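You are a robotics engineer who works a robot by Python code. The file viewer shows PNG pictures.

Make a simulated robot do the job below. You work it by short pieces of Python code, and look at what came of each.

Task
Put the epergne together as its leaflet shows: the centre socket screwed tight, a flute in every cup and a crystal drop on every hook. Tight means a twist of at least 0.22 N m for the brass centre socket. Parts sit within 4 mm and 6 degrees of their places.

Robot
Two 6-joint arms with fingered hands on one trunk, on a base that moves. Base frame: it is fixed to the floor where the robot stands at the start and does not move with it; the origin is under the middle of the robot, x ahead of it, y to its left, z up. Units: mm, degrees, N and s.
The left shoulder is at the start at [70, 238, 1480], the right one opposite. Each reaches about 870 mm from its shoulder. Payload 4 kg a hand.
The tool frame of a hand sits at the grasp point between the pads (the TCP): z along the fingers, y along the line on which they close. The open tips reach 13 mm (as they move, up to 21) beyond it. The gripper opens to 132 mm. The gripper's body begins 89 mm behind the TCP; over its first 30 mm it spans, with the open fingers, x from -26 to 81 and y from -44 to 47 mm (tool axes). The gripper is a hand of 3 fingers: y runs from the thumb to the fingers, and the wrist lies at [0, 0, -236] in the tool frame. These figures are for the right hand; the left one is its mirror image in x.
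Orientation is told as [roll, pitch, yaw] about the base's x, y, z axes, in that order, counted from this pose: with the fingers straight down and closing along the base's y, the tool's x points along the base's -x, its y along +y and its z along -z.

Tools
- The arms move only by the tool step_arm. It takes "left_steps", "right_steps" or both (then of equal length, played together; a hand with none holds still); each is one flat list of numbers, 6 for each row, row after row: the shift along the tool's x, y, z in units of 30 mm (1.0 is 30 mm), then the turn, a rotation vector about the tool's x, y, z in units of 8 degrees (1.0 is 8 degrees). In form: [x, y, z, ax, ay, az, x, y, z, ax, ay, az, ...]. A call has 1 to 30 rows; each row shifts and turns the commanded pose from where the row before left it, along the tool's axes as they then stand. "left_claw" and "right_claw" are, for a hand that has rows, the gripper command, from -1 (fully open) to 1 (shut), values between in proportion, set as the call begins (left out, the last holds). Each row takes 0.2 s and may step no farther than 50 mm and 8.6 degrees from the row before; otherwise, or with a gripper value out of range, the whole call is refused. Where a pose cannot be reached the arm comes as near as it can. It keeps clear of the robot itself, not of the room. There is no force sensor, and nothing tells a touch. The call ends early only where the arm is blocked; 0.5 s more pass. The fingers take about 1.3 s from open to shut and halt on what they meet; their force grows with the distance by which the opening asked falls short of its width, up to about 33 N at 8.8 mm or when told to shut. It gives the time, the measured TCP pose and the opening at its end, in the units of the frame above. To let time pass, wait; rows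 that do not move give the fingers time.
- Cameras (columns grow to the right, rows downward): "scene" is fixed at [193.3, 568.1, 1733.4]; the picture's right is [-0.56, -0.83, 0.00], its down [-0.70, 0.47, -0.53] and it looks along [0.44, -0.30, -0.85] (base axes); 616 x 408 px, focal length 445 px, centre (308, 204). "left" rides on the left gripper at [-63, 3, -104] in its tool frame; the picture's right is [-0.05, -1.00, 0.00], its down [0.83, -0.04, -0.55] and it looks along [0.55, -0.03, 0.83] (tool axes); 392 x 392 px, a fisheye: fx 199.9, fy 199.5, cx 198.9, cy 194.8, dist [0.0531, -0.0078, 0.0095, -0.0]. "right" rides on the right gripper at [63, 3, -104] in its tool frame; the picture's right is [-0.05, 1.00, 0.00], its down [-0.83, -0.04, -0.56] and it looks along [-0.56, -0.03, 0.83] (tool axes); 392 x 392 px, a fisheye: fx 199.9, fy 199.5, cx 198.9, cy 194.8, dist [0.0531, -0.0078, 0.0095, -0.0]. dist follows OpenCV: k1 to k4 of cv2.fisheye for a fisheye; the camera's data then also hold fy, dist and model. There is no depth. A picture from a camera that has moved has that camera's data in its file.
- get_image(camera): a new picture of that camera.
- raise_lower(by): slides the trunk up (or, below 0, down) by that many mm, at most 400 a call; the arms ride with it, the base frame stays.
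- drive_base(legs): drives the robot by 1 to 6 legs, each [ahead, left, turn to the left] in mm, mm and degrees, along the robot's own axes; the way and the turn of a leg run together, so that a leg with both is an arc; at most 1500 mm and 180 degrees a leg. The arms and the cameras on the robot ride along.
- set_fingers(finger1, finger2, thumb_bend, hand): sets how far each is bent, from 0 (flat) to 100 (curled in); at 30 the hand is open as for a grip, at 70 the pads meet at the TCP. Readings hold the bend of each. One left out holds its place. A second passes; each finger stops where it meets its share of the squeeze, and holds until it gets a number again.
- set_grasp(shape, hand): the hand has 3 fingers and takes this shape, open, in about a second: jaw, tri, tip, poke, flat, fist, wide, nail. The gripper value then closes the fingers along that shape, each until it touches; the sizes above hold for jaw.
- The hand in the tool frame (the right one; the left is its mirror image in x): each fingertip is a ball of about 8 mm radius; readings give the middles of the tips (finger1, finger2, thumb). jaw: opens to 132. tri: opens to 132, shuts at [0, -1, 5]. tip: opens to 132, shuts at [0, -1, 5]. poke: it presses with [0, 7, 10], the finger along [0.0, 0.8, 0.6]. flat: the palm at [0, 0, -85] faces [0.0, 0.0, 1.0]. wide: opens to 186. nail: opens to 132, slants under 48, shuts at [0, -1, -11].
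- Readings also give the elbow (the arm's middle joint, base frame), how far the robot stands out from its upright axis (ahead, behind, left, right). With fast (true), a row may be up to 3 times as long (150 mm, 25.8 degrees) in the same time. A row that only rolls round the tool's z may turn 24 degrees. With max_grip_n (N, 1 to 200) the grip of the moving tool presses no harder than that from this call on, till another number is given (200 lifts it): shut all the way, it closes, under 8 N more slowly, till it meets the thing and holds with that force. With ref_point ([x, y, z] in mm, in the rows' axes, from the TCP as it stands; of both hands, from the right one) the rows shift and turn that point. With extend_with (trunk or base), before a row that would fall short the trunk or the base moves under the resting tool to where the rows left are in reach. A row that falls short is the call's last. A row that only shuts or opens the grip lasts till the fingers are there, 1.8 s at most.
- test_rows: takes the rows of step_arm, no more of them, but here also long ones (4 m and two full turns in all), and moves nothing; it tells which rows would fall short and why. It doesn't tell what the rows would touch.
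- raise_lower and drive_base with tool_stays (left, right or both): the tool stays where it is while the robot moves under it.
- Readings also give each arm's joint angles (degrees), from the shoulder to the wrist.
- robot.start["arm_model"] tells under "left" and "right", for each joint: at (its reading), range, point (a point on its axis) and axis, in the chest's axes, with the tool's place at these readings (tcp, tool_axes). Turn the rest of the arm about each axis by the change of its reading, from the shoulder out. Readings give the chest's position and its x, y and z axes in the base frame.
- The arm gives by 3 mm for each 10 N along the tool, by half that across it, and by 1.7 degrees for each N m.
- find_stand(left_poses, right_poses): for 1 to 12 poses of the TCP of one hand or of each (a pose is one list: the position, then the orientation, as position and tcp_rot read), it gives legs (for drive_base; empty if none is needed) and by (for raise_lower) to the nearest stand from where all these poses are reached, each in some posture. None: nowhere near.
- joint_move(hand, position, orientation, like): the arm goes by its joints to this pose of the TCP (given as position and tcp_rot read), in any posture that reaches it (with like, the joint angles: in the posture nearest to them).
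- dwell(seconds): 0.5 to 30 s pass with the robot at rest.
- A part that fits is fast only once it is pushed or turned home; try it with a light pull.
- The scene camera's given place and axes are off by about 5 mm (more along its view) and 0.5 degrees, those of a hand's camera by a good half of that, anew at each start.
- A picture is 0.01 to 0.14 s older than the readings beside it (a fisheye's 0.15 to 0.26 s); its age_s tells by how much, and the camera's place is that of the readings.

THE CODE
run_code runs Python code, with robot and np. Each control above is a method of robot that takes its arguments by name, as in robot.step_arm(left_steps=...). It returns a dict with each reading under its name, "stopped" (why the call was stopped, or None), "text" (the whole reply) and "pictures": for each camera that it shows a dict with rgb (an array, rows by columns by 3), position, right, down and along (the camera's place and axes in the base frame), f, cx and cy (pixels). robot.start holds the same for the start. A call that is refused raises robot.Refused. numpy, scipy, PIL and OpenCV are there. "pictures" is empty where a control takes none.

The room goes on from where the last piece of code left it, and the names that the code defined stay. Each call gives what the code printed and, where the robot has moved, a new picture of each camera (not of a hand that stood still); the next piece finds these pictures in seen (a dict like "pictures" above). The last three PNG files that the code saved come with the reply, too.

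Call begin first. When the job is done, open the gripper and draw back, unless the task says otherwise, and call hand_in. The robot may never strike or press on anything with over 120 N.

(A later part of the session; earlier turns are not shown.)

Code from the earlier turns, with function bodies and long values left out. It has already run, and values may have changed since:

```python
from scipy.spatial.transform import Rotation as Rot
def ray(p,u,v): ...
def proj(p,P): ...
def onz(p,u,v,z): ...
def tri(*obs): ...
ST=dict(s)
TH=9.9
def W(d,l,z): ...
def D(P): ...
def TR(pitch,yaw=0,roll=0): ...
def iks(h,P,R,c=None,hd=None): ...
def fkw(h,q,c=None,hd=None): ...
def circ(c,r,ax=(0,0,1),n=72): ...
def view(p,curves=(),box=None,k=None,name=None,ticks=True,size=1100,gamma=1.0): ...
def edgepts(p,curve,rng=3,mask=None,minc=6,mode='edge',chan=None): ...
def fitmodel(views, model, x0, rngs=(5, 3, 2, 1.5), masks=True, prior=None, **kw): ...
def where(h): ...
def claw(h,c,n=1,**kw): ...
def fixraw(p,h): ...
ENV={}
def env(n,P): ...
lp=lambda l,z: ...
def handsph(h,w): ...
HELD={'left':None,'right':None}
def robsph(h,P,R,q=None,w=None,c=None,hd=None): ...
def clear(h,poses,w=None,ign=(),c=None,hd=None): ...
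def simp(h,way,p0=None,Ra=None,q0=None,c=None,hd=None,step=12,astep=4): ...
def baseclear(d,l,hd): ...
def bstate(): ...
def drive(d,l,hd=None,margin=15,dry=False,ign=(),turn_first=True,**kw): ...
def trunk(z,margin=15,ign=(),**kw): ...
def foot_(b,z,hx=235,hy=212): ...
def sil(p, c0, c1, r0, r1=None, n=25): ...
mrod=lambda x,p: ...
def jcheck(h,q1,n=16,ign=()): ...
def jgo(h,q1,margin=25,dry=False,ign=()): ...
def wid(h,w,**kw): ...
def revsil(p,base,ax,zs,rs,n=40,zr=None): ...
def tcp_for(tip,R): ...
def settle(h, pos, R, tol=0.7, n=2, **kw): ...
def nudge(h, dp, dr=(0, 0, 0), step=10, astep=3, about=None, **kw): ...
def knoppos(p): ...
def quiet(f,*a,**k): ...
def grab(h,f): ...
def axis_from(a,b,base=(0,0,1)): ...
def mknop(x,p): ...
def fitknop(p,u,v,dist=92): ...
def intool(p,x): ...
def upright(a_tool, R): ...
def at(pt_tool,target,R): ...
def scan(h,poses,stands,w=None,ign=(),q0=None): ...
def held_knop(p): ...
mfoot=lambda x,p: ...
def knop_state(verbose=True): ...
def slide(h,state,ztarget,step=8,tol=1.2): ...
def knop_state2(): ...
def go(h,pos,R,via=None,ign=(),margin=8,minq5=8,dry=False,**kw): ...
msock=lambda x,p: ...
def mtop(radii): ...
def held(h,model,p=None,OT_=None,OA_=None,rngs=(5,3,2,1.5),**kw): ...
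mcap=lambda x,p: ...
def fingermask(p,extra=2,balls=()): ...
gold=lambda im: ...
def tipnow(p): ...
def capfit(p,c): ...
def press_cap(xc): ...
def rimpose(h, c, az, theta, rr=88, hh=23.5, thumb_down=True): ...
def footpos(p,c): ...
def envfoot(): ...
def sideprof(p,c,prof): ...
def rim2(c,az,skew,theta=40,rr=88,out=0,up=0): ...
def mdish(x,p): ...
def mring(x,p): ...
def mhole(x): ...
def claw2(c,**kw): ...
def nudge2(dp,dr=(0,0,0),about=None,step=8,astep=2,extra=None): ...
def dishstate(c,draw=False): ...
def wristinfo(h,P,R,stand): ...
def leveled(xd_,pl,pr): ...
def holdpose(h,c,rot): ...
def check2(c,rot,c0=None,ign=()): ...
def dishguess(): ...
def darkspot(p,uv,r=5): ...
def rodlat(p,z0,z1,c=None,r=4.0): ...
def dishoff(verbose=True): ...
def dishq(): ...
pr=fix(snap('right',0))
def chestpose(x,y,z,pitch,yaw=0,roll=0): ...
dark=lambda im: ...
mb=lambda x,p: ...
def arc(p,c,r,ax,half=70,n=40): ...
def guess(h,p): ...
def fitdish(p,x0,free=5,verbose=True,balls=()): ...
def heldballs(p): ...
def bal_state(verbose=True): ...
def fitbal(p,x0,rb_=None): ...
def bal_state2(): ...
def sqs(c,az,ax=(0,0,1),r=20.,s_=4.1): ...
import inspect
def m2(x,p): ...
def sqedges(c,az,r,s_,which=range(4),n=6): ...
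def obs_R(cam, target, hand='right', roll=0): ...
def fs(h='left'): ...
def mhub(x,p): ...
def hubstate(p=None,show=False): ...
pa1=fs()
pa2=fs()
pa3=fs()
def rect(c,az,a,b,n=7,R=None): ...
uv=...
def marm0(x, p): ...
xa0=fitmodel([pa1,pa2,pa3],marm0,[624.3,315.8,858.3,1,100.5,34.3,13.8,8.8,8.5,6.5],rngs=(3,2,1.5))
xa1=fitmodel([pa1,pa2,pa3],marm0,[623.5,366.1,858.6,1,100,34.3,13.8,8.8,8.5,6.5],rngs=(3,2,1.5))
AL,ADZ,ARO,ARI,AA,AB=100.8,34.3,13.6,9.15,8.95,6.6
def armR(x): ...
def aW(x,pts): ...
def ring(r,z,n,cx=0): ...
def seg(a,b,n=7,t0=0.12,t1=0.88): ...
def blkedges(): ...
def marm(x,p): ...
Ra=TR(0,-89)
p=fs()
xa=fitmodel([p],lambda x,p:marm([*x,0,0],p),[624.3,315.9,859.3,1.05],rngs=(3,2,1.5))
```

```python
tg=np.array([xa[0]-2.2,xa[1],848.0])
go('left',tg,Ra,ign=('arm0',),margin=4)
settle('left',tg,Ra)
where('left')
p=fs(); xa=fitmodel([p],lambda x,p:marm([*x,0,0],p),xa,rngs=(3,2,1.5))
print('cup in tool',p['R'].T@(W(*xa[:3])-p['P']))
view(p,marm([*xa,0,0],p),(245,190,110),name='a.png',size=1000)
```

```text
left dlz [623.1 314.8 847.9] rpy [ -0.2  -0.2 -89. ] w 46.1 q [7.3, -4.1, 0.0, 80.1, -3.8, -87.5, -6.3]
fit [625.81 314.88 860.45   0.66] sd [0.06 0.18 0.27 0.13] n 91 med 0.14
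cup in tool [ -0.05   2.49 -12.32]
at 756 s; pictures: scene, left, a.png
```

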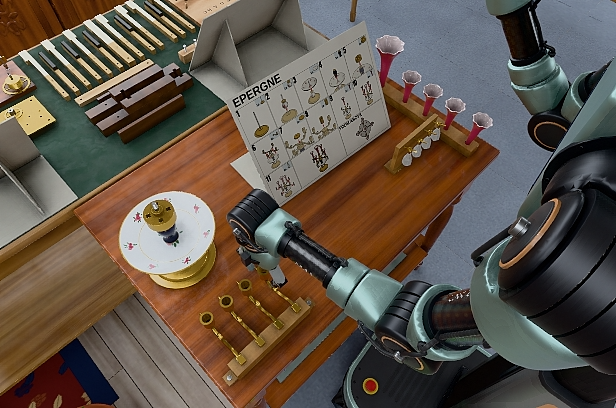

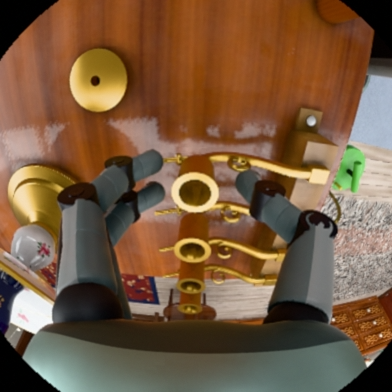

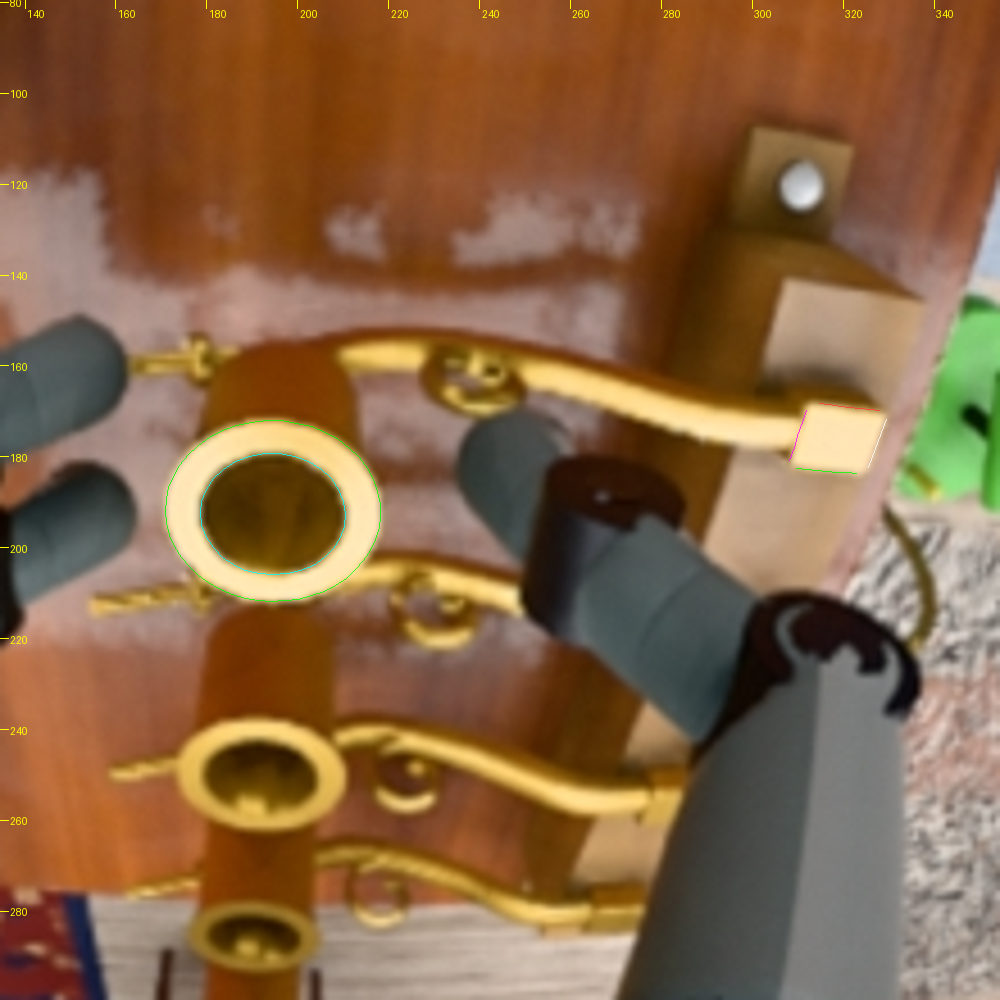

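```python
wid('left',30)
claw('left',1.0,max_grip_n=6)
where('left'); print(ST['left_fingertips'])
def armfit(p=None,x0=None,rngs=(3,2,1.5),pr=True):
    p=p or fs()
    if x0 is None:
        Rt=Rot.from_euler('z',-TH,degrees=True).as_matrix()@p['R']@AR
        e_=Rot.from_matrix(Rt).as_euler('ZYX',degrees=True)
        x0=[*D(p['P']+p['R']@AT),e_[0],-e_[1],e_[2]]
    x=quiet(fitmodel,[p],marm,x0,rngs=rngs)
    Rb=Rot.from_euler('z',TH,degrees=True).as_matrix()@armR(x)
    t=p['R'].T@(W(*x[:3])-p['P']); Rr=p['R'].T@Rb
    if pr:
        print('cup',x[:3],'az/pitch/roll',x[3:],'block',D(aW(x,[-AL,0,-ADZ])[0]),'| in tool',t,Rot.from_matrix(Rr@np.array([[0,1,0],[1,0,0],[0,0,-1.]]).T).as_rotvec(degrees=True),'tcp',D(p['P']))
    return x,t,Rr,p
x,AT,AR,p=armfit(x0=[*xa,0,0])
```

```text
left dlz [623.3 314.6 848. ] rpy [ -0.2  -0.2 -89. ] w 18.0 q [7.3, -4.1, 0.0, 80.1, -3.8, -87.5, -6.3]
[[-12.4, 16.6, 4.3], [11.9, 17.1, 4.9], [-0.2, -16.8, 3.4]]
cup [625.81 314.84 860.7 ] az/pitch/roll [0.68 0.13 0.19] block [525.09 313.77 826.18] | in tool [ -0.05   2.28 -12.57] [-0.28  0.4   0.36] tcp [623.49 314.81 848.14]
at 759 s; pictures: scene, left
```

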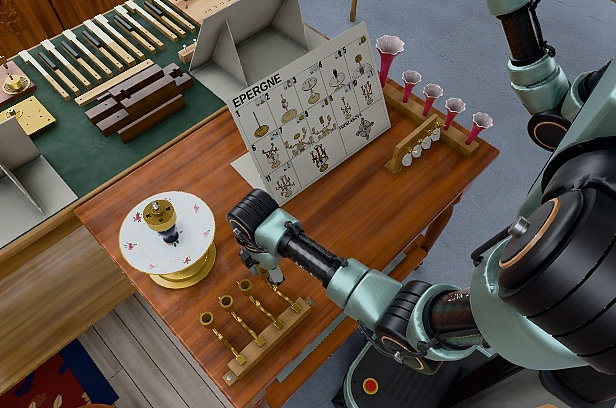

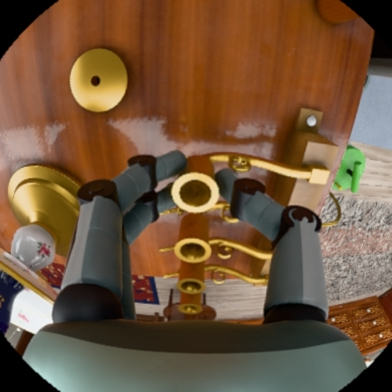

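```python
wid('left',13.0,max_grip_n=33)
where('left'); print(ST['left_fingertips'])
x,t,Rr,p=armfit()
for i in range(3):
    nudge('left',(0,0,2.5),step=2)
    x,t,Rr,p=armfit()
```

```text
left dlz [623.2 314.5 847.8] rpy [ -0.2  -0.2 -89. ] w 17.5 q [7.3, -4.1, 0.0, 80.1, -3.8, -87.5, -6.3]
[[-11.9, 15.1, 5.4], [11.7, 15.4, 4.0], [0.1, -15.8, 3.5]]
cup [625.65 314.8  861.05] az/pitch/roll [ 0.59  0.35 -0.05] block [525.07 313.73 826.14] | in tool [ -0.12   2.32 -13.12] [-0.51  0.16  0.45] tcp [623.29 314.83 847.94]
cup [623.61 314.23 862.47] az/pitch/roll [0.23 1.1  0.33] block [523.49 314.02 826.24] | in tool [ -0.21   1.45 -12.67] [-1.3   0.56  0.77] tcp [622.12 314.36 849.8 ]
cup [624.94 314.48 865.22] az/pitch/roll [0.46 0.68 0.68] block [524.55 314.07 829.73] | in tool [ -0.12   1.33 -12.38] [-0.9   0.87  0.55] tcp [623.56 314.53 852.85]
cup [623.47 314.18 868.14] az/pitch/roll [0.45 1.43 0.77] block [523.55 313.86 831.34] | in tool [ -0.25   1.24 -12.52] [-1.56  0.94  0.54] tcp [622.19 314.37 855.62]
at 765 s; pictures: scene, left
```

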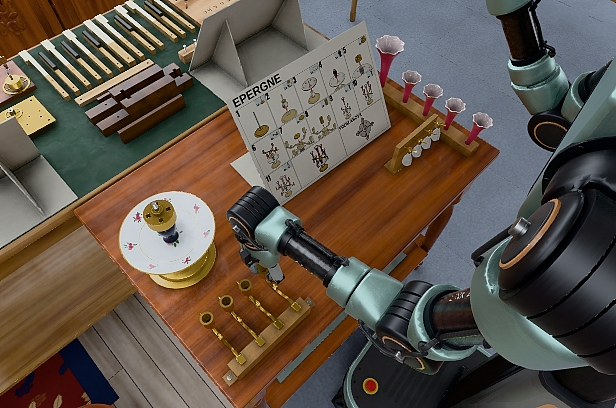

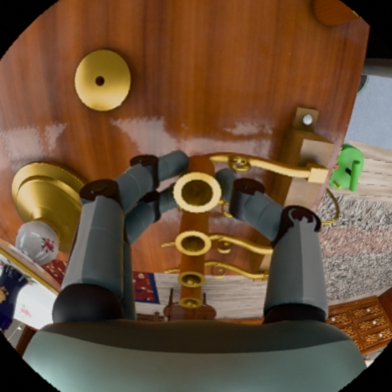

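```python
AT,AR=t,Rr
for i in range(6):
    nudge('left',(0,0,4.5),step=2.5)
    x,t,Rr,p=armfit()
    AT,AR=t,Rr
    if x[4]>4: print('tilting'); break
view(p,marm(x,p),(290,175,55),name='a.png',size=1000)
```

```text
cup [624.43 313.6  872.58] az/pitch/roll [-0.03  1.22  0.23] block [524.38 313.78 836.15] | in tool [ -0.16   1.26 -12.46] [-1.36  0.43  1.06] tcp [623.14 313.69 860.13]
cup [625.32 313.22 875.9 ] az/pitch/roll [-0.05  0.32  0.56] block [524.71 313.64 841.04] | in tool [ -0.09   2.15 -12.54] [-0.42  0.74  1.07] tcp [623.15 313.24 863.36]
cup [624.38 314.   881.25] az/pitch/roll [0.29 0.84 0.54] block [524.09 313.81 845.48] | in tool [ -0.09   1.94 -12.47] [-0.94  0.7   0.71] tcp [622.42 314.02 868.79]
cup [624.68 314.24 885.54] az/pitch/roll [-0.18  1.19  0.41] block [524.62 314.79 849.15] | in tool [ -0.23   1.83 -12.68] [-1.27  0.63  1.2 ] tcp [622.83 314.38 872.86]
cup [624.16 313.63 890.87] az/pitch/roll [-0.51  1.23 -0.37] block [524.13 314.29 854.41] | in tool [ -0.34   1.84 -12.8 ] [-1.33 -0.16  1.53] tcp [622.3  313.88 878.08]
cup [624.71 313.36 894.39] az/pitch/roll [-0.36  1.17 -0.04] block [524.63 313.97 858.03] | in tool [ -0.3    1.83 -12.72] [-1.3   0.12  1.39] tcp [622.84 313.59 881.67]
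at 772 s; pictures: scene, left, a.png
```

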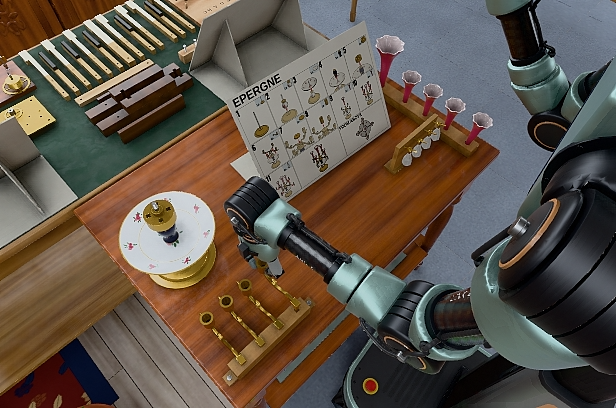

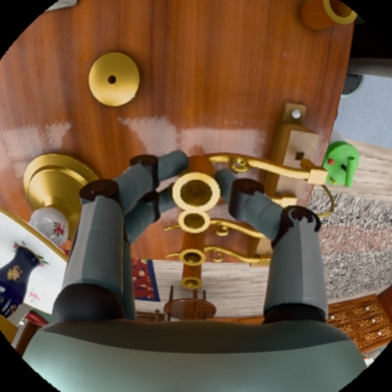

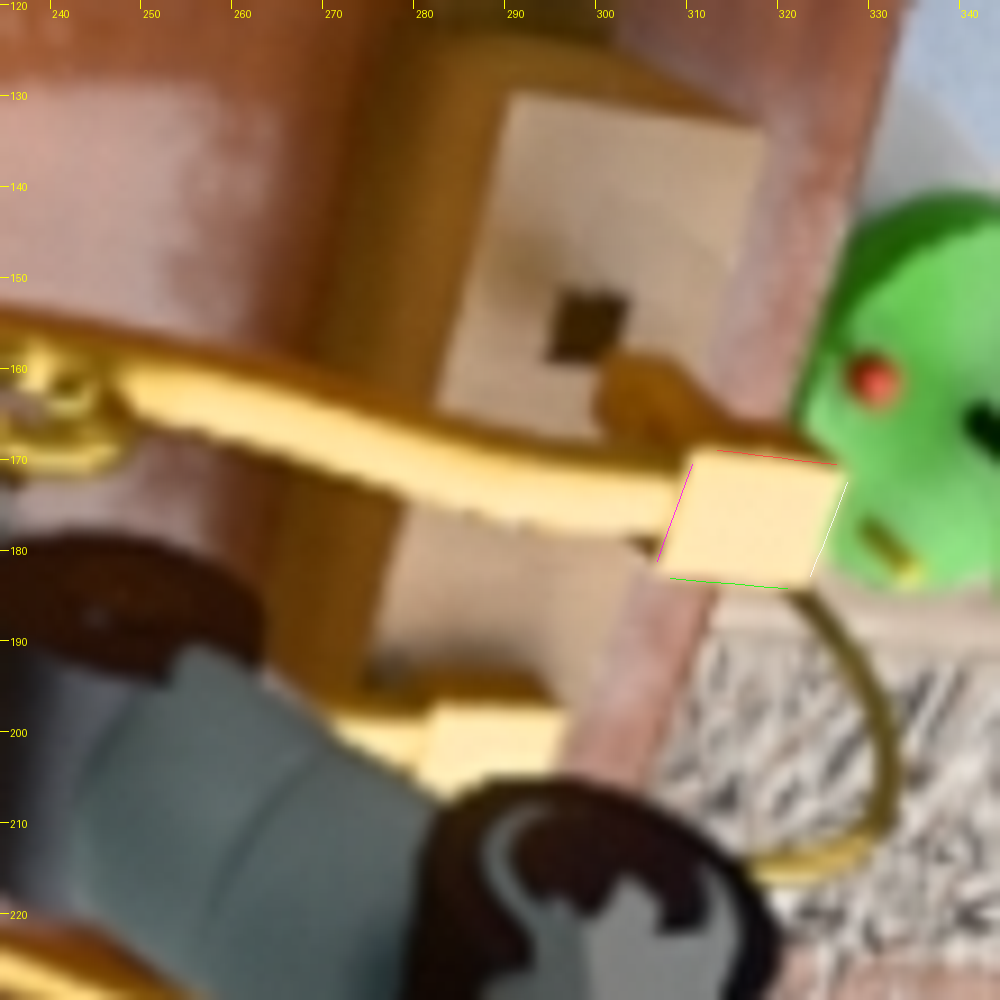

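```python
pfree=p
ENV.pop('arm0',None)
def armspheres():
    pts=[(0,0,-15,14),(0,0,-35,10),(-20,0,-50,6),(-35,0,-45,12),(-50,0,-50,6),(-65,0,-44,6),(-80,0,-39,6),(-101,0,-40,11),(-101,0,-55,6),(-101,0,-63,5),(15,0,-48,6),(30,0,-40,6)]
    return np.array([np.r_[AT+AR@np.array(q[:3]),q[3]] for q in pts])
HELD['left']=armspheres()
nudge('left',(0,0,50),step=12)
trunk(1462,tool_stays='left')
def handR(az,pitch,roll):
    # tool z at azimuth az (table), pitch down positive; roll 0: tool x up
    z=np.array([np.cos(np.radians(az))*np.cos(np.radians(pitch)),np.sin(np.radians(az))*np.cos(np.radians(pitch)),-np.sin(np.radians(pitch))])
    y=np.cross(z,[0,0,1.]); y/=np.linalg.norm(y); x=np.cross(y,z)
    return Rot.from_euler('z',TH,degrees=True).as_matrix()@np.c_[x,y,z]@Rot.from_euler('z',roll,degrees=True).as_matrix()
def fromwrist(w,R): return D(W(*w)+236*R[:,2])
b=bstate()
for roll in (0,180,90,-90):
    for w in [(745,-50,1060)]:
        R=handR(82,0,roll); print(roll,D(W(*fromwrist(w,R))+R@[63,3,-104]))
        scan('right',[(fromwrist(w,R),R)],[(200,46,8.1,1462)],w=34)
```

```text
base d 200 l 46 heading 8.1 chest z 1460
0 [ 766.34   80.3  1123.  ]
(200, 46, 8.1, 1462) err 0 [ 26.  -7.   0.  44.  91. -70. -20.] [ 26.  -7.   0.  44.  91. -70. -20.] minq5 70 {}
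180 [760.4   81.13 997.  ]
(200, 46, 8.1, 1462) err 50 [  18.   -9.    0.   68.   73.  -67. -172.] [  18.   -9.    0.   68.   73.  -67. -172.] minq5 67 {}
90 [ 825.76   71.95 1057.  ]
(200, 46, 8.1, 1462) err 0 [  26.   -7.    0.   45.  -89.   70. -110.] [  26.   -7.    0.   45.  -89.   70. -110.] minq5 70 {'leaflet': (40.0, 'cam')}
-90 [ 700.98   89.48 1063.  ]
(200, 46, 8.1, 1462) err 0 [  26.   -7.    0.   44.   91.  -70. -110.] [  26.   -7.    0.   44.   91.  -70. -110.] minq5 70 {}
at 775 s; pictures: scene, right, left
```

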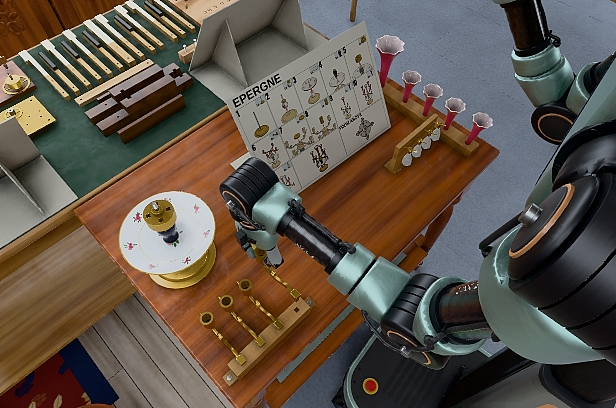

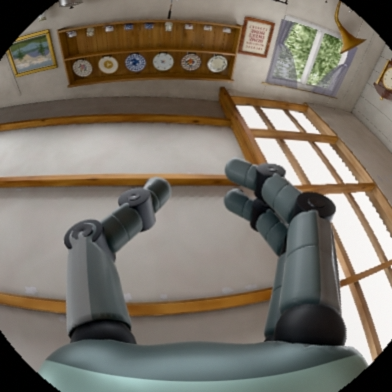

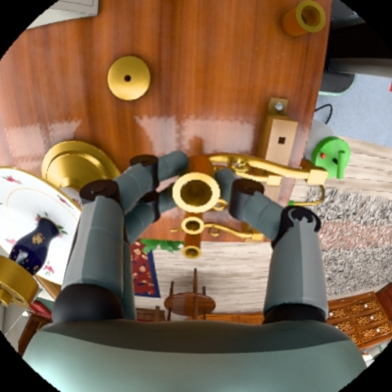

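```python
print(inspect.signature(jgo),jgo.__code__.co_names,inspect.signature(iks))
Robs=handR(82,12,-90); Pobs=fromwrist((735,-50,1065),Robs); print(Pobs,D(W(*Pobs)+Robs@[63,3,-104]))
scan('right',[(Pobs,Robs)],[(200,46,8.1,1460)],w=34)
scan('left',[((640,320,1020),TR(0,-89)),((680,380,1040),TR(0,0)),((700,470,1045),TR(0,60)),((697,462,1045),TR(0,66)),((695,455,1045),TR(0,70.5))],[(200,46,8.1,1460)],w=17)
print(robot.start['arm_model']['left'])
```

```text
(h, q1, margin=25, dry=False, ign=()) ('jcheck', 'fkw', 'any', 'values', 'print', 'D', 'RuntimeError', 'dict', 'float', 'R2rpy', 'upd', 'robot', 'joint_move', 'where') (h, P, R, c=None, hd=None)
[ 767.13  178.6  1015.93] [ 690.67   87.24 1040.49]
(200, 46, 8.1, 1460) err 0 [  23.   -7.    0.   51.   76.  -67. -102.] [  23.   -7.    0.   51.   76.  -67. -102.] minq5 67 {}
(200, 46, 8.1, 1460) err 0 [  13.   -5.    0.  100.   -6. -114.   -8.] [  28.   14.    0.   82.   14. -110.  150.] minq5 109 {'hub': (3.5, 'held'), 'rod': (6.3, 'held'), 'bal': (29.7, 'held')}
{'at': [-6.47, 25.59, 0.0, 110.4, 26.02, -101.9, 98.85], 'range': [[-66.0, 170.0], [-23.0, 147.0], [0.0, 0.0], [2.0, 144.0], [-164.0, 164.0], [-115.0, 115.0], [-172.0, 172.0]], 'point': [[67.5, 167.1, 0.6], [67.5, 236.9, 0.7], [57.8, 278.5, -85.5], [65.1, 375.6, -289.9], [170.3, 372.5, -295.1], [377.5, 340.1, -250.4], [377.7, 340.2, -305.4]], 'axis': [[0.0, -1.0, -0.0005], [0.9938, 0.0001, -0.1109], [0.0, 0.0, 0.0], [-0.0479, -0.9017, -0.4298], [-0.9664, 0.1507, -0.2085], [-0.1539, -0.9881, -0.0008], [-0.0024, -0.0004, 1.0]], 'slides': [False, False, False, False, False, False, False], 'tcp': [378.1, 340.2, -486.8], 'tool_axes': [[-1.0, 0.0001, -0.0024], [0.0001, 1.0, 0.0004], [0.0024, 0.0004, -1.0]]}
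at 775 s; pictures: none, as the robot has not moved
```

```python
qo=iks('right',W(*Pobs),Robs)
print(qo)
```

```text
[array([  22.72,   -7.23,    0.  ,   51.22, -103.58,   67.01,   77.87]), array([  22.74,   -7.23,    0.  ,   51.18,   76.43,  -67.  , -102.15])]
at 775 s; pictures: none, as the robot has not moved
```

```python
QOBS=qo[1]
jgo('right',QOBS,dry=True)
jgo('right',QOBS)
go('left',(690,310,1020),TR(0,-89),via=[((630,315,960),TR(0,-89))])
pr=fs('right'); x,t,Rr,p=armfit(); AT,AR=t,Rr
uv=proj(pr,aW(x,[-50,0,-30])[0]); print(uv)
view(pr,marm(x,pr),(uv[0],uv[1],80),name='a.png',size=1100)
```

```text
[ 767.13  178.6  1015.93] {'leaflet': (19.7, 'fing', 10)}
[ 767.13  178.6  1015.93] {'leaflet': (19.7, 'fing', 10)}
Traceback (most recent call last):
  File "code152", line 3, in <module>
    jgo('right',QOBS)
    ~~~^^^^^^^^^^^^^^
  File "code41", line 14, in jgo
    raise RuntimeError('joint path bad')
RuntimeError: joint path bad
at 775 s; pictures: none, as the robot has not moved
```

```python
Robs=handR(82,12,-90); Pobs=fromwrist((700,-52,1072),Robs)
qo=iks('right',W(*Pobs),Robs); QOBS=[q for q in qo if q[5]<0][0]; print(QOBS)
jgo('right',QOBS)
go('left',(690,310,1020),TR(0,-89),via=[((630,315,960),TR(0,-89))])
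pr=fs('right'); x,t,Rr,p=armfit(); AT,AR=t,Rr
uv=proj(pr,aW(x,[-50,0,-30])[0]); print(uv)
view(pr,marm(x,pr),(uv[0],uv[1],80),name='a.png',size=1100)
```

```text
[ 14.17  -8.47   0.    64.61  72.86 -68.63 -97.11]
Traceback (most recent call last):
  File "code153", line 3, in <module>
    jgo('right',QOBS)
    ~~~^^^^^^^^^^^^^^
  File "code41", line 16, in jgo
    r=upd(robot.joint_move(**a)); where(h); return r
          ~~~~~~~~~~~~~~~~^^^^^
Refused: it found no way there; nothing moved
at 775 s; pictures: scene
```

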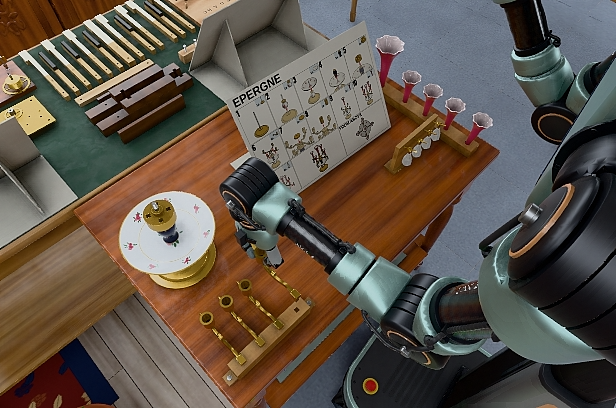

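```python
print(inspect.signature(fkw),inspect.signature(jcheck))
q0=np.array(ST['right_joint angles']); print(q0)
o=fkw('right',q0); print(type(o),len(o),o[0])
def jvia(h,qs,n=6):
    q0=np.array(ST[h+'_joint angles']); out=[]
    for q1 in qs:
        for s in np.linspace(0,1,n+1)[1:]:
            o=fkw(h,q0+(np.array(q1)-q0)*s); out.append((D(o[0]),o[1]))
        q0=np.array(q1,float)
    return out
v=jvia('right',[QOBS]); print([a[0].round() for a in v])
try: go('right',v[-1][0],v[-1][1],via=v[:-1],dry=True)
except Exception as e: print(e)
```

```text
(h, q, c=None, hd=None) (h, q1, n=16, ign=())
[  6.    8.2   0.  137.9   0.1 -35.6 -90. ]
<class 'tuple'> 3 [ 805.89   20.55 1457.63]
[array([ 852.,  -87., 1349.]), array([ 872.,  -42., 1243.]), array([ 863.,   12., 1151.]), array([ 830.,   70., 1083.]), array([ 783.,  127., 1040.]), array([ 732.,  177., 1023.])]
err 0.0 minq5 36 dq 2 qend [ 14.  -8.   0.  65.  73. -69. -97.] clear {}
at 775 s; pictures: scene
```

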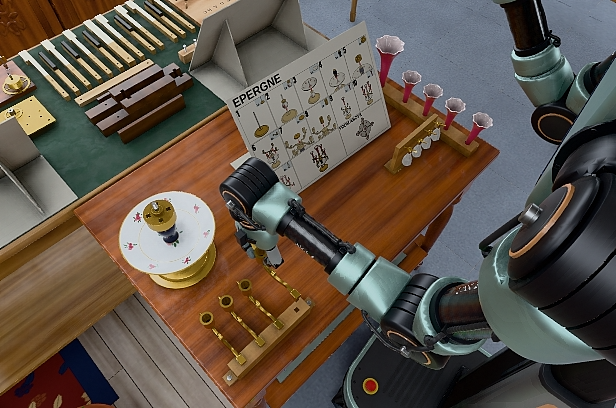

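```python
def jrow(h,qs,n=6,**kw):
    v=jvia(h,qs,n); return go(h,v[-1][0],v[-1][1],via=v[:-1],**kw)
jrow('right',[QOBS]); where('right')
go('left',(700,330,1020),TR(0,-89),via=[((630,320,960),TR(0,-89))])
pr=fs('right'); x,t,Rr,p=armfit(); AT,AR=t,Rr
uv=proj(pr,aW(x,[-50,0,-30])[0]); print(uv)
view(pr,marm(x,pr),(uv[0],uv[1],80),name='a.png',size=1100)
```

```text
right dlz [ 732.1  177.5 1023.3] rpy [77.9 -0.2 -8. ] w 34.1 q [13.7, -8.7, 0.0, 65.7, 72.5, -68.8, -96.9]
cup [ 702.34  330.54 1032.96] az/pitch/roll [ 2.52  0.08 -1.84] block [601.73 325.02 998.54] | in tool [  1.48   1.18 -12.32] [-0.36 -1.92 -1.48] tcp [ 701.12  329.06 1020.64]
[199.78  45.82]
at 782 s; pictures: scene, right, left, a.png
```

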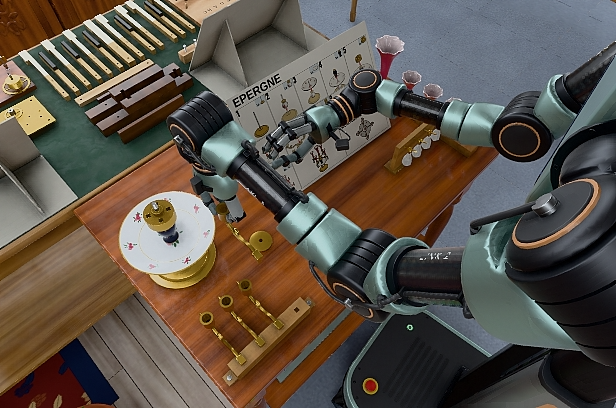

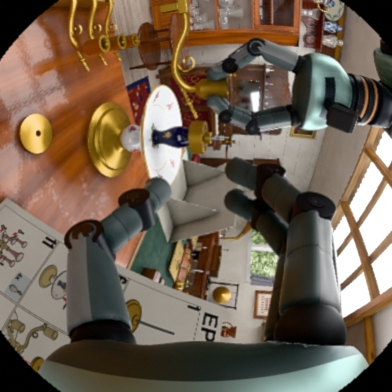

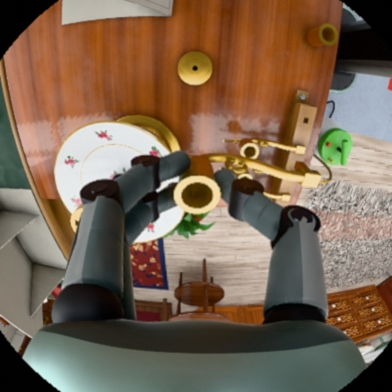

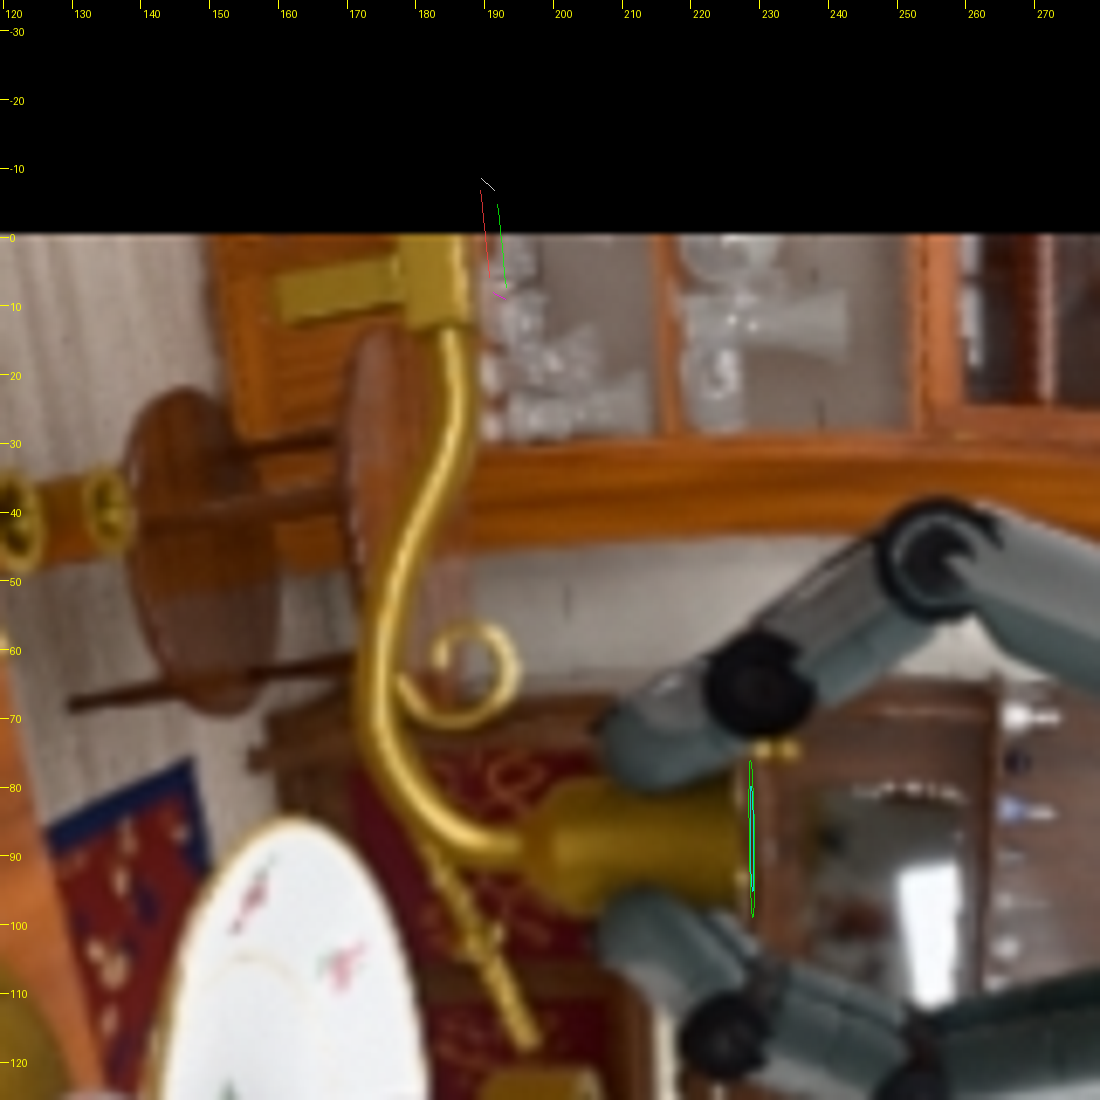

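```python
go('left',(755,315,1030),TR(0,-89))
pr=fs('right'); x,t,Rr,p=armfit()
uv=proj(pr,aW(x,[-40,0,-35])[0]); print(uv)
view(pr,marm(x,pr),(uv[0],uv[1],75),name='a.png',size=1100)
view(p,marm(x,p),(255,180,85),name='b.png',size=1100)
```

```text
cup [ 755.03  315.32 1041.48] az/pitch/roll [ 3.35  2.16 -2.42] block [ 655.85  308.07 1003.44] | in tool [  1.56   1.18 -12.15] [-1.74 -2.38 -2.77] tcp [ 753.97  313.75 1029.32]
[203.2  103.84]
at 784 s; pictures: scene, left, a.png, b.png
```

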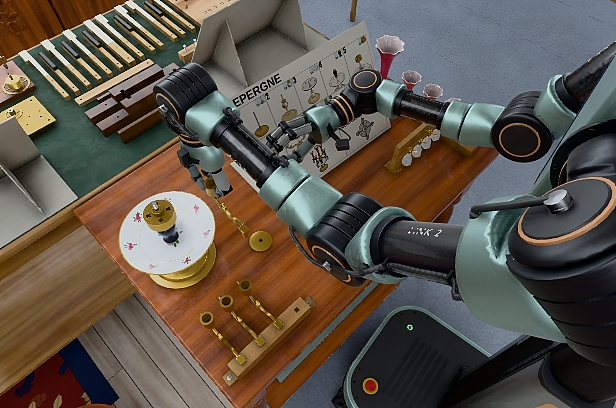

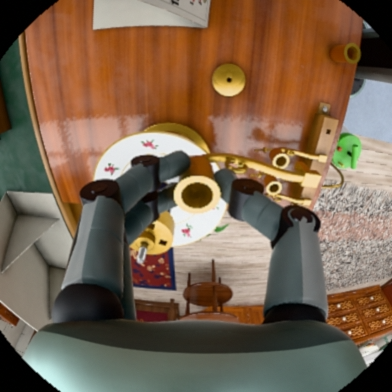

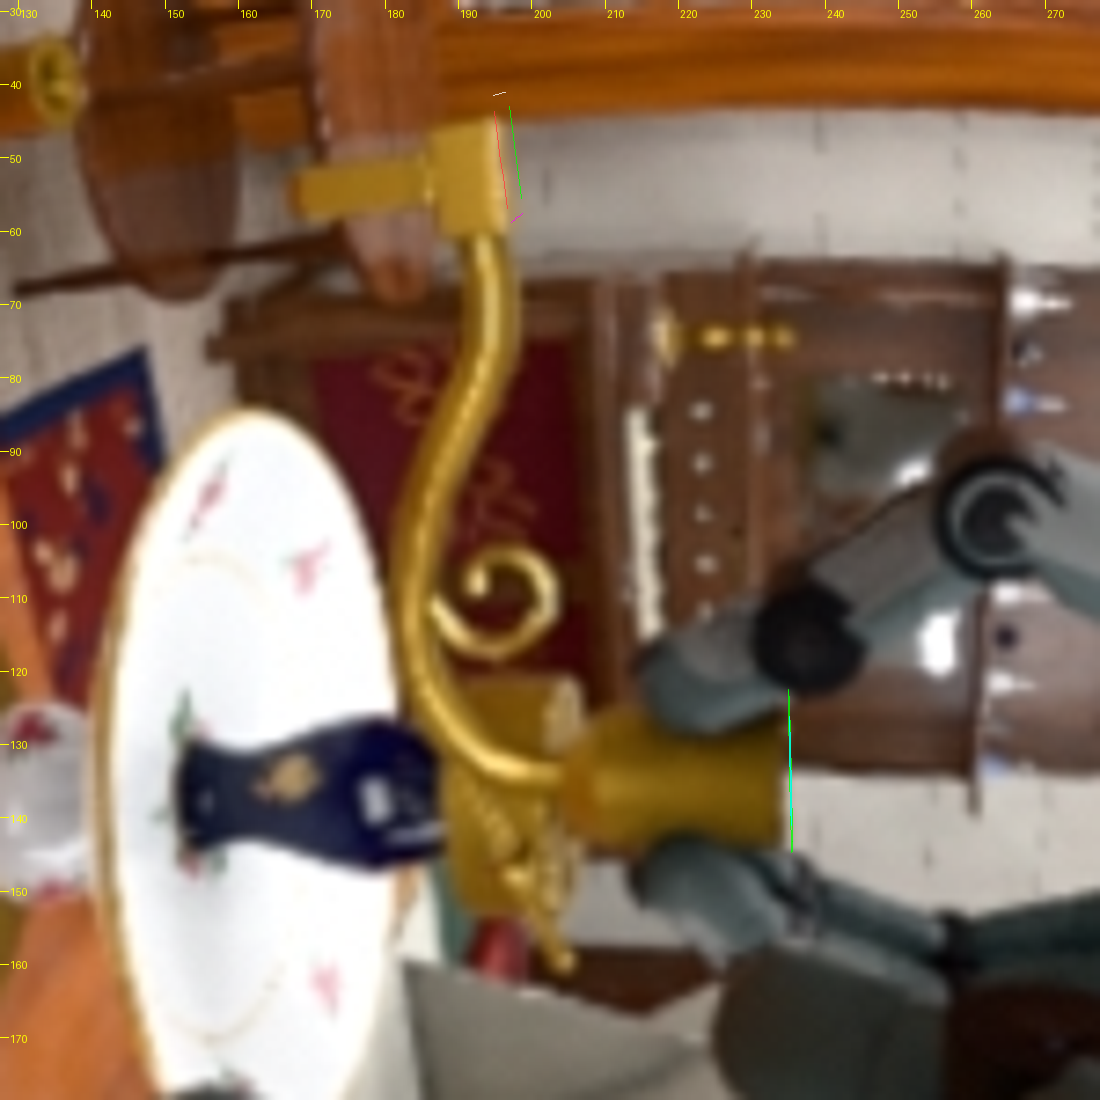

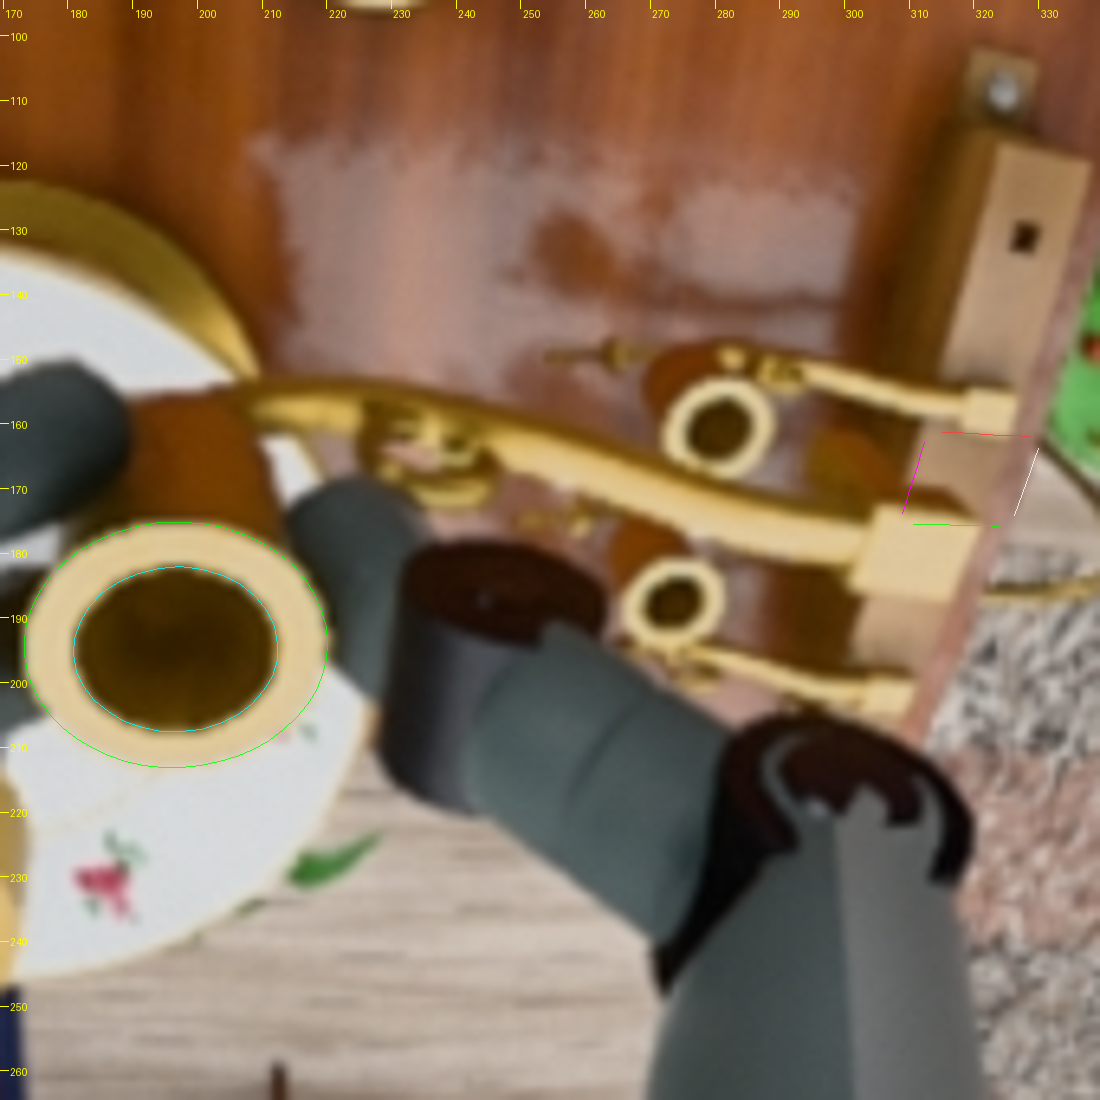

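```python
from scipy.optimize import least_squares
def armseed(p,uvblk,x0):
    x0=np.array(x0,float)
    def f(y):
        x=x0.copy(); x[3:5]=y
        return proj(p,aW(x,[-AL,0,-ADZ])[0])-np.array(uvblk)
    x0[3:5]=least_squares(f,x0[3:5]).x; return x0
xs=armseed(p,(311,180),x); print(xs)
x,t,Rr,_=armfit(p,xs); AT,AR=t,Rr
view(p,marm(x,p),(255,180,85),name='b.png',size=1000)
view(pr,marm(x,pr),(uv[0],uv[1],75),name='a.png',size=1000)
def inarm(pp,x,uv,yoff=0):
    # intersect ray with arm plane y=yoff
    Rb=Rot.from_euler('z',TH,degrees=True).as_matrix()@armR(x); c=W(*x[:3])
    r_=ray(pp,*uv) if ray.__code__.co_argcount==3 else ray(pp,uv); o=Rb.T@(pp['position']-c); dd=Rb.T@r_
    return o+dd*(yoff-o[1])/dd[1]
for nm,u_,yo in [('rim a',(235,123),0),('rim b',(235,145),0),('blk top root',(194.5,44.7),-6.5),('blk top out',(196.3,60),-6.5),('blk bot root',(185.7,46),-6.5),('blk bot out',(187,61),-6.5),('peg tip in',(167.5,52.5),-3.7),('peg tip out',(168,58.5),-3.7),('peg top in',(186,50),-3.7),('peg top out',(186.5,56.5),-3.7),('hook tip',(204.8,160),0),('collar',(198.7,148),0),('hookroot',(189.5,133),0),('low',(184,113),0),('cupbase',(204,135),0),('scroll top',(202.7,110.5),0)]:
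    print(nm,inarm(pr,x,u_,yo))
```

```text
[ 755.03  315.32 1041.48   -4.3     4.53   -2.42]
cup [ 755.03  315.29 1041.51] az/pitch/roll [-3.26  2.77 -2.26] block [ 656.09  319.58 1002.41] | in tool [  1.54   1.17 -12.18] [-2.22 -2.39  3.85] tcp [ 753.97  313.75 1029.32]
Traceback (most recent call last):
  File "code157", line 18, in <module>
    print(nm,inarm(pr,x,u_,yo))
             ~~~~~^^^^^^^^^^^^
  File "code157", line 15, in inarm
    r_=ray(pp,*uv) if ray.__code__.co_argcount==3 else ray(pp,uv); o=Rb.T@(pp['position']-c); dd=Rb.T@r_
                                                                                                 ~~~~^~~
ValueError: matmul: Input operand 1 has a mismatch in its core dimension 0, with gufunc signature (n?,k),(k,m?)->(n?,m?) (size 2 is different from 3)
at 784 s; pictures: b.png, a.png
```

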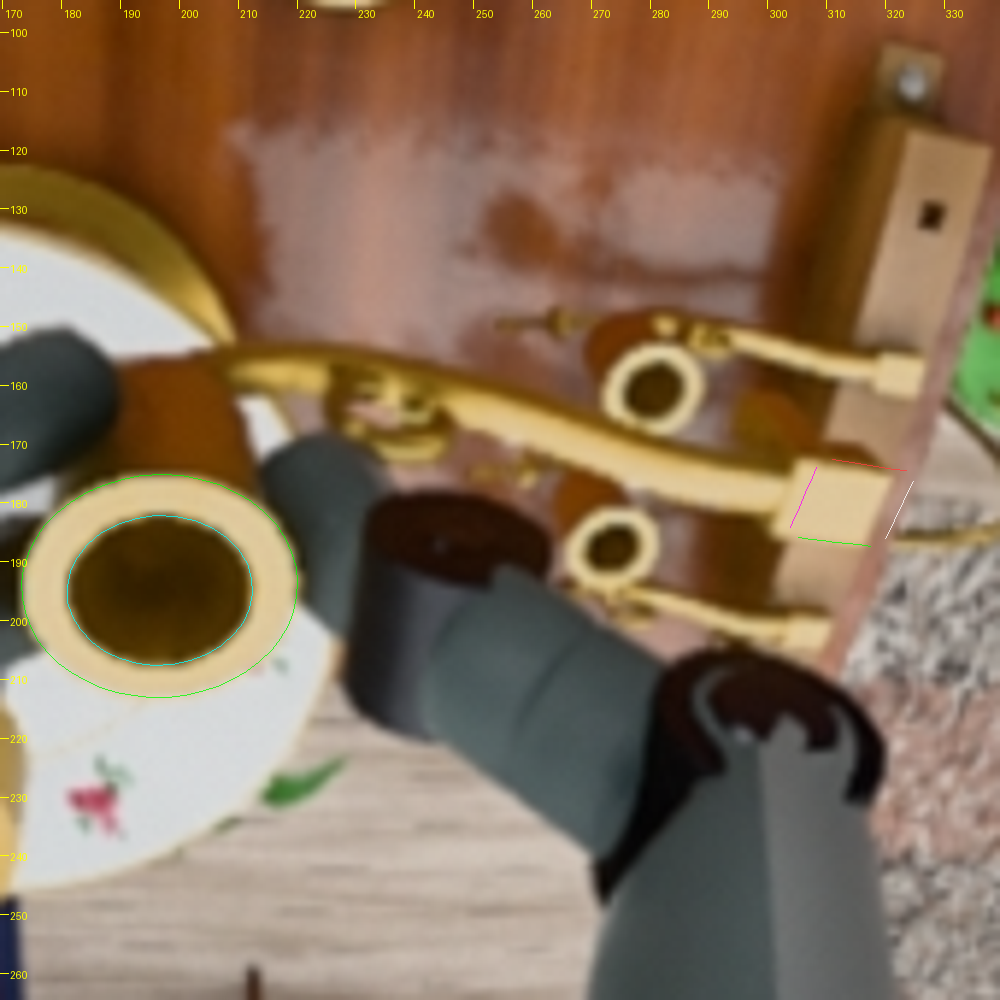

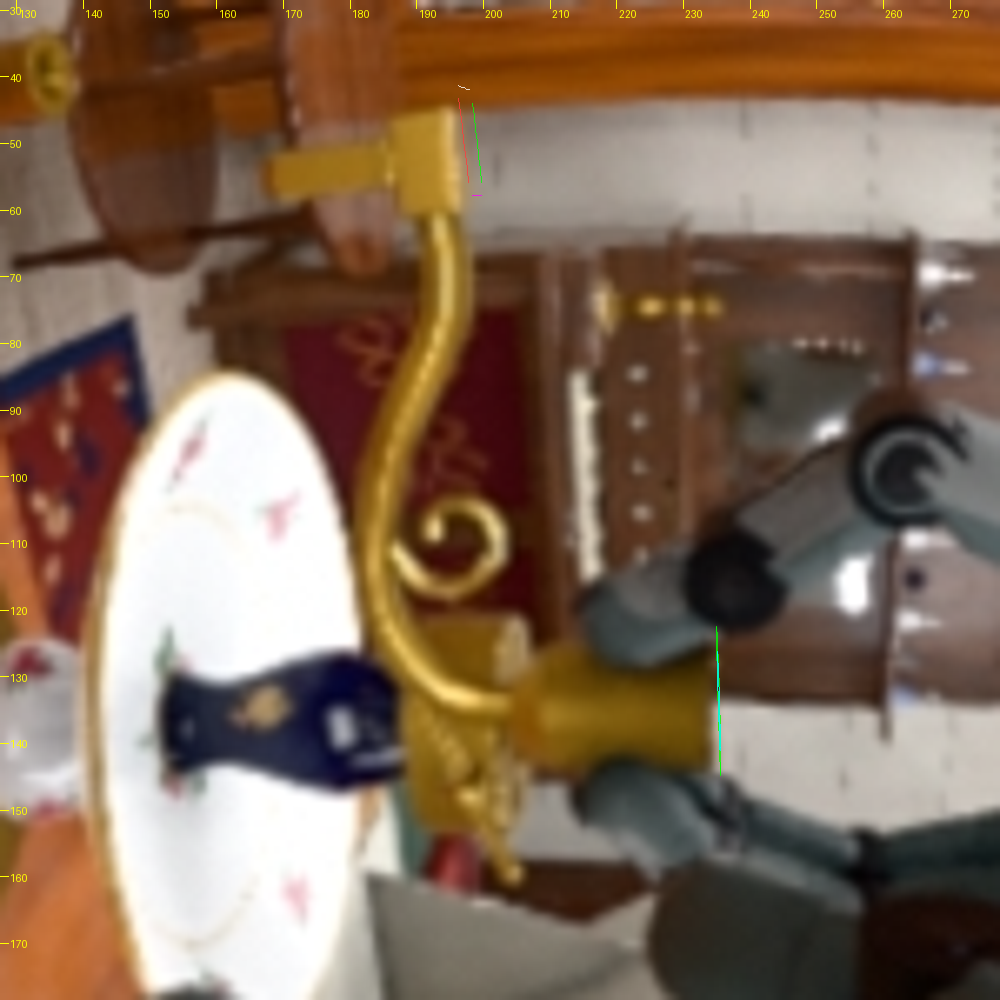

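```python
def inarm(pp,x,uv,yoff=0):
    Rb=Rot.from_euler('z',TH,degrees=True).as_matrix()@armR(x); c=W(*x[:3])
    r_=np.array(ray(pp,*uv))[1]; o=Rb.T@(pp['position']-c); dd=Rb.T@r_
    return o+dd*(yoff-o[1])/dd[1]
xs=armseed(p,(310.5,180),x); print(xs)
x,t,Rr,_=armfit(p,xs,rngs=(1.5,1.2,1.2)); AT,AR=t,Rr
view(p,marm(x,p),(255,180,85),name='b.png',size=1000)
view(pr,marm(x,pr),(uv[0],uv[1],75),name='a.png',size=1000)
for nm,u_,yo in [('rim a',(235,123),0),('rim b',(235,145),0),('blk top root',(194.5,44.7),-6.5),('blk top out',(196.3,60),-6.5),('blk bot root',(185.7,46),-6.5),('blk bot out',(187,61),-6.5),('peg tip in',(167.5,52.5),-3.7),('peg tip out',(168,58.5),-3.7),('peg top in',(186,50),-3.7),('peg top out',(186.5,56.5),-3.7),('hook tip',(204.8,160),0),('collar',(198.7,148),0),('hookroot',(189.5,133),0),('low',(184,113),0),('cupbase',(204,135),0),('scroll top',(202.7,110.5),0)]:
    print(nm,inarm(pr,x,u_,yo))
print(p['rgb'][180,311],p['rgb'][178,322],p['rgb'][168,315],p['rgb'][190,308],p['rgb'][166,300],p['rgb'][195,176])
```

```text
[ 755.03  315.29 1041.51   -4.42    4.79   -2.26]
cup [ 755.03  315.29 1041.52] az/pitch/roll [-3.25  2.77 -2.27] block [ 656.08  319.55 1002.42] | in tool [  1.53   1.17 -12.19] [-2.22 -2.4   3.84] tcp [ 753.97  313.75 1029.32]
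rim a [-13.71   0.     0.03]
rim b [15.21  0.   -0.82]
blk top root [-106.31   -6.5   -36.36]
blk top out [-89.78  -6.5  -36.45]
blk bot root [-106.23   -6.5   -45.69]
blk bot out [-89.94  -6.5  -46.46]
peg tip in [-102.59   -3.7   -67.05]
peg tip out [-95.87  -3.7  -67.55]
peg top in [-102.07   -3.7   -46.54]
peg top out [-94.93  -3.7  -46.95]
hook tip [ 36.02   0.   -41.3 ]
collar [ 18.08   0.   -47.5 ]
hookroot [ -3.29   0.   -56.75]
low [-29.66   0.   -59.9 ]
cupbase [  0.41   0.   -38.73]
scroll top [-30.96   0.   -37.  ]
[222 199 156] [181 143 124] [178 143 109] [196 162 127] [117  71   3] [221 202 159]
at 784 s; pictures: b.png, a.png
```

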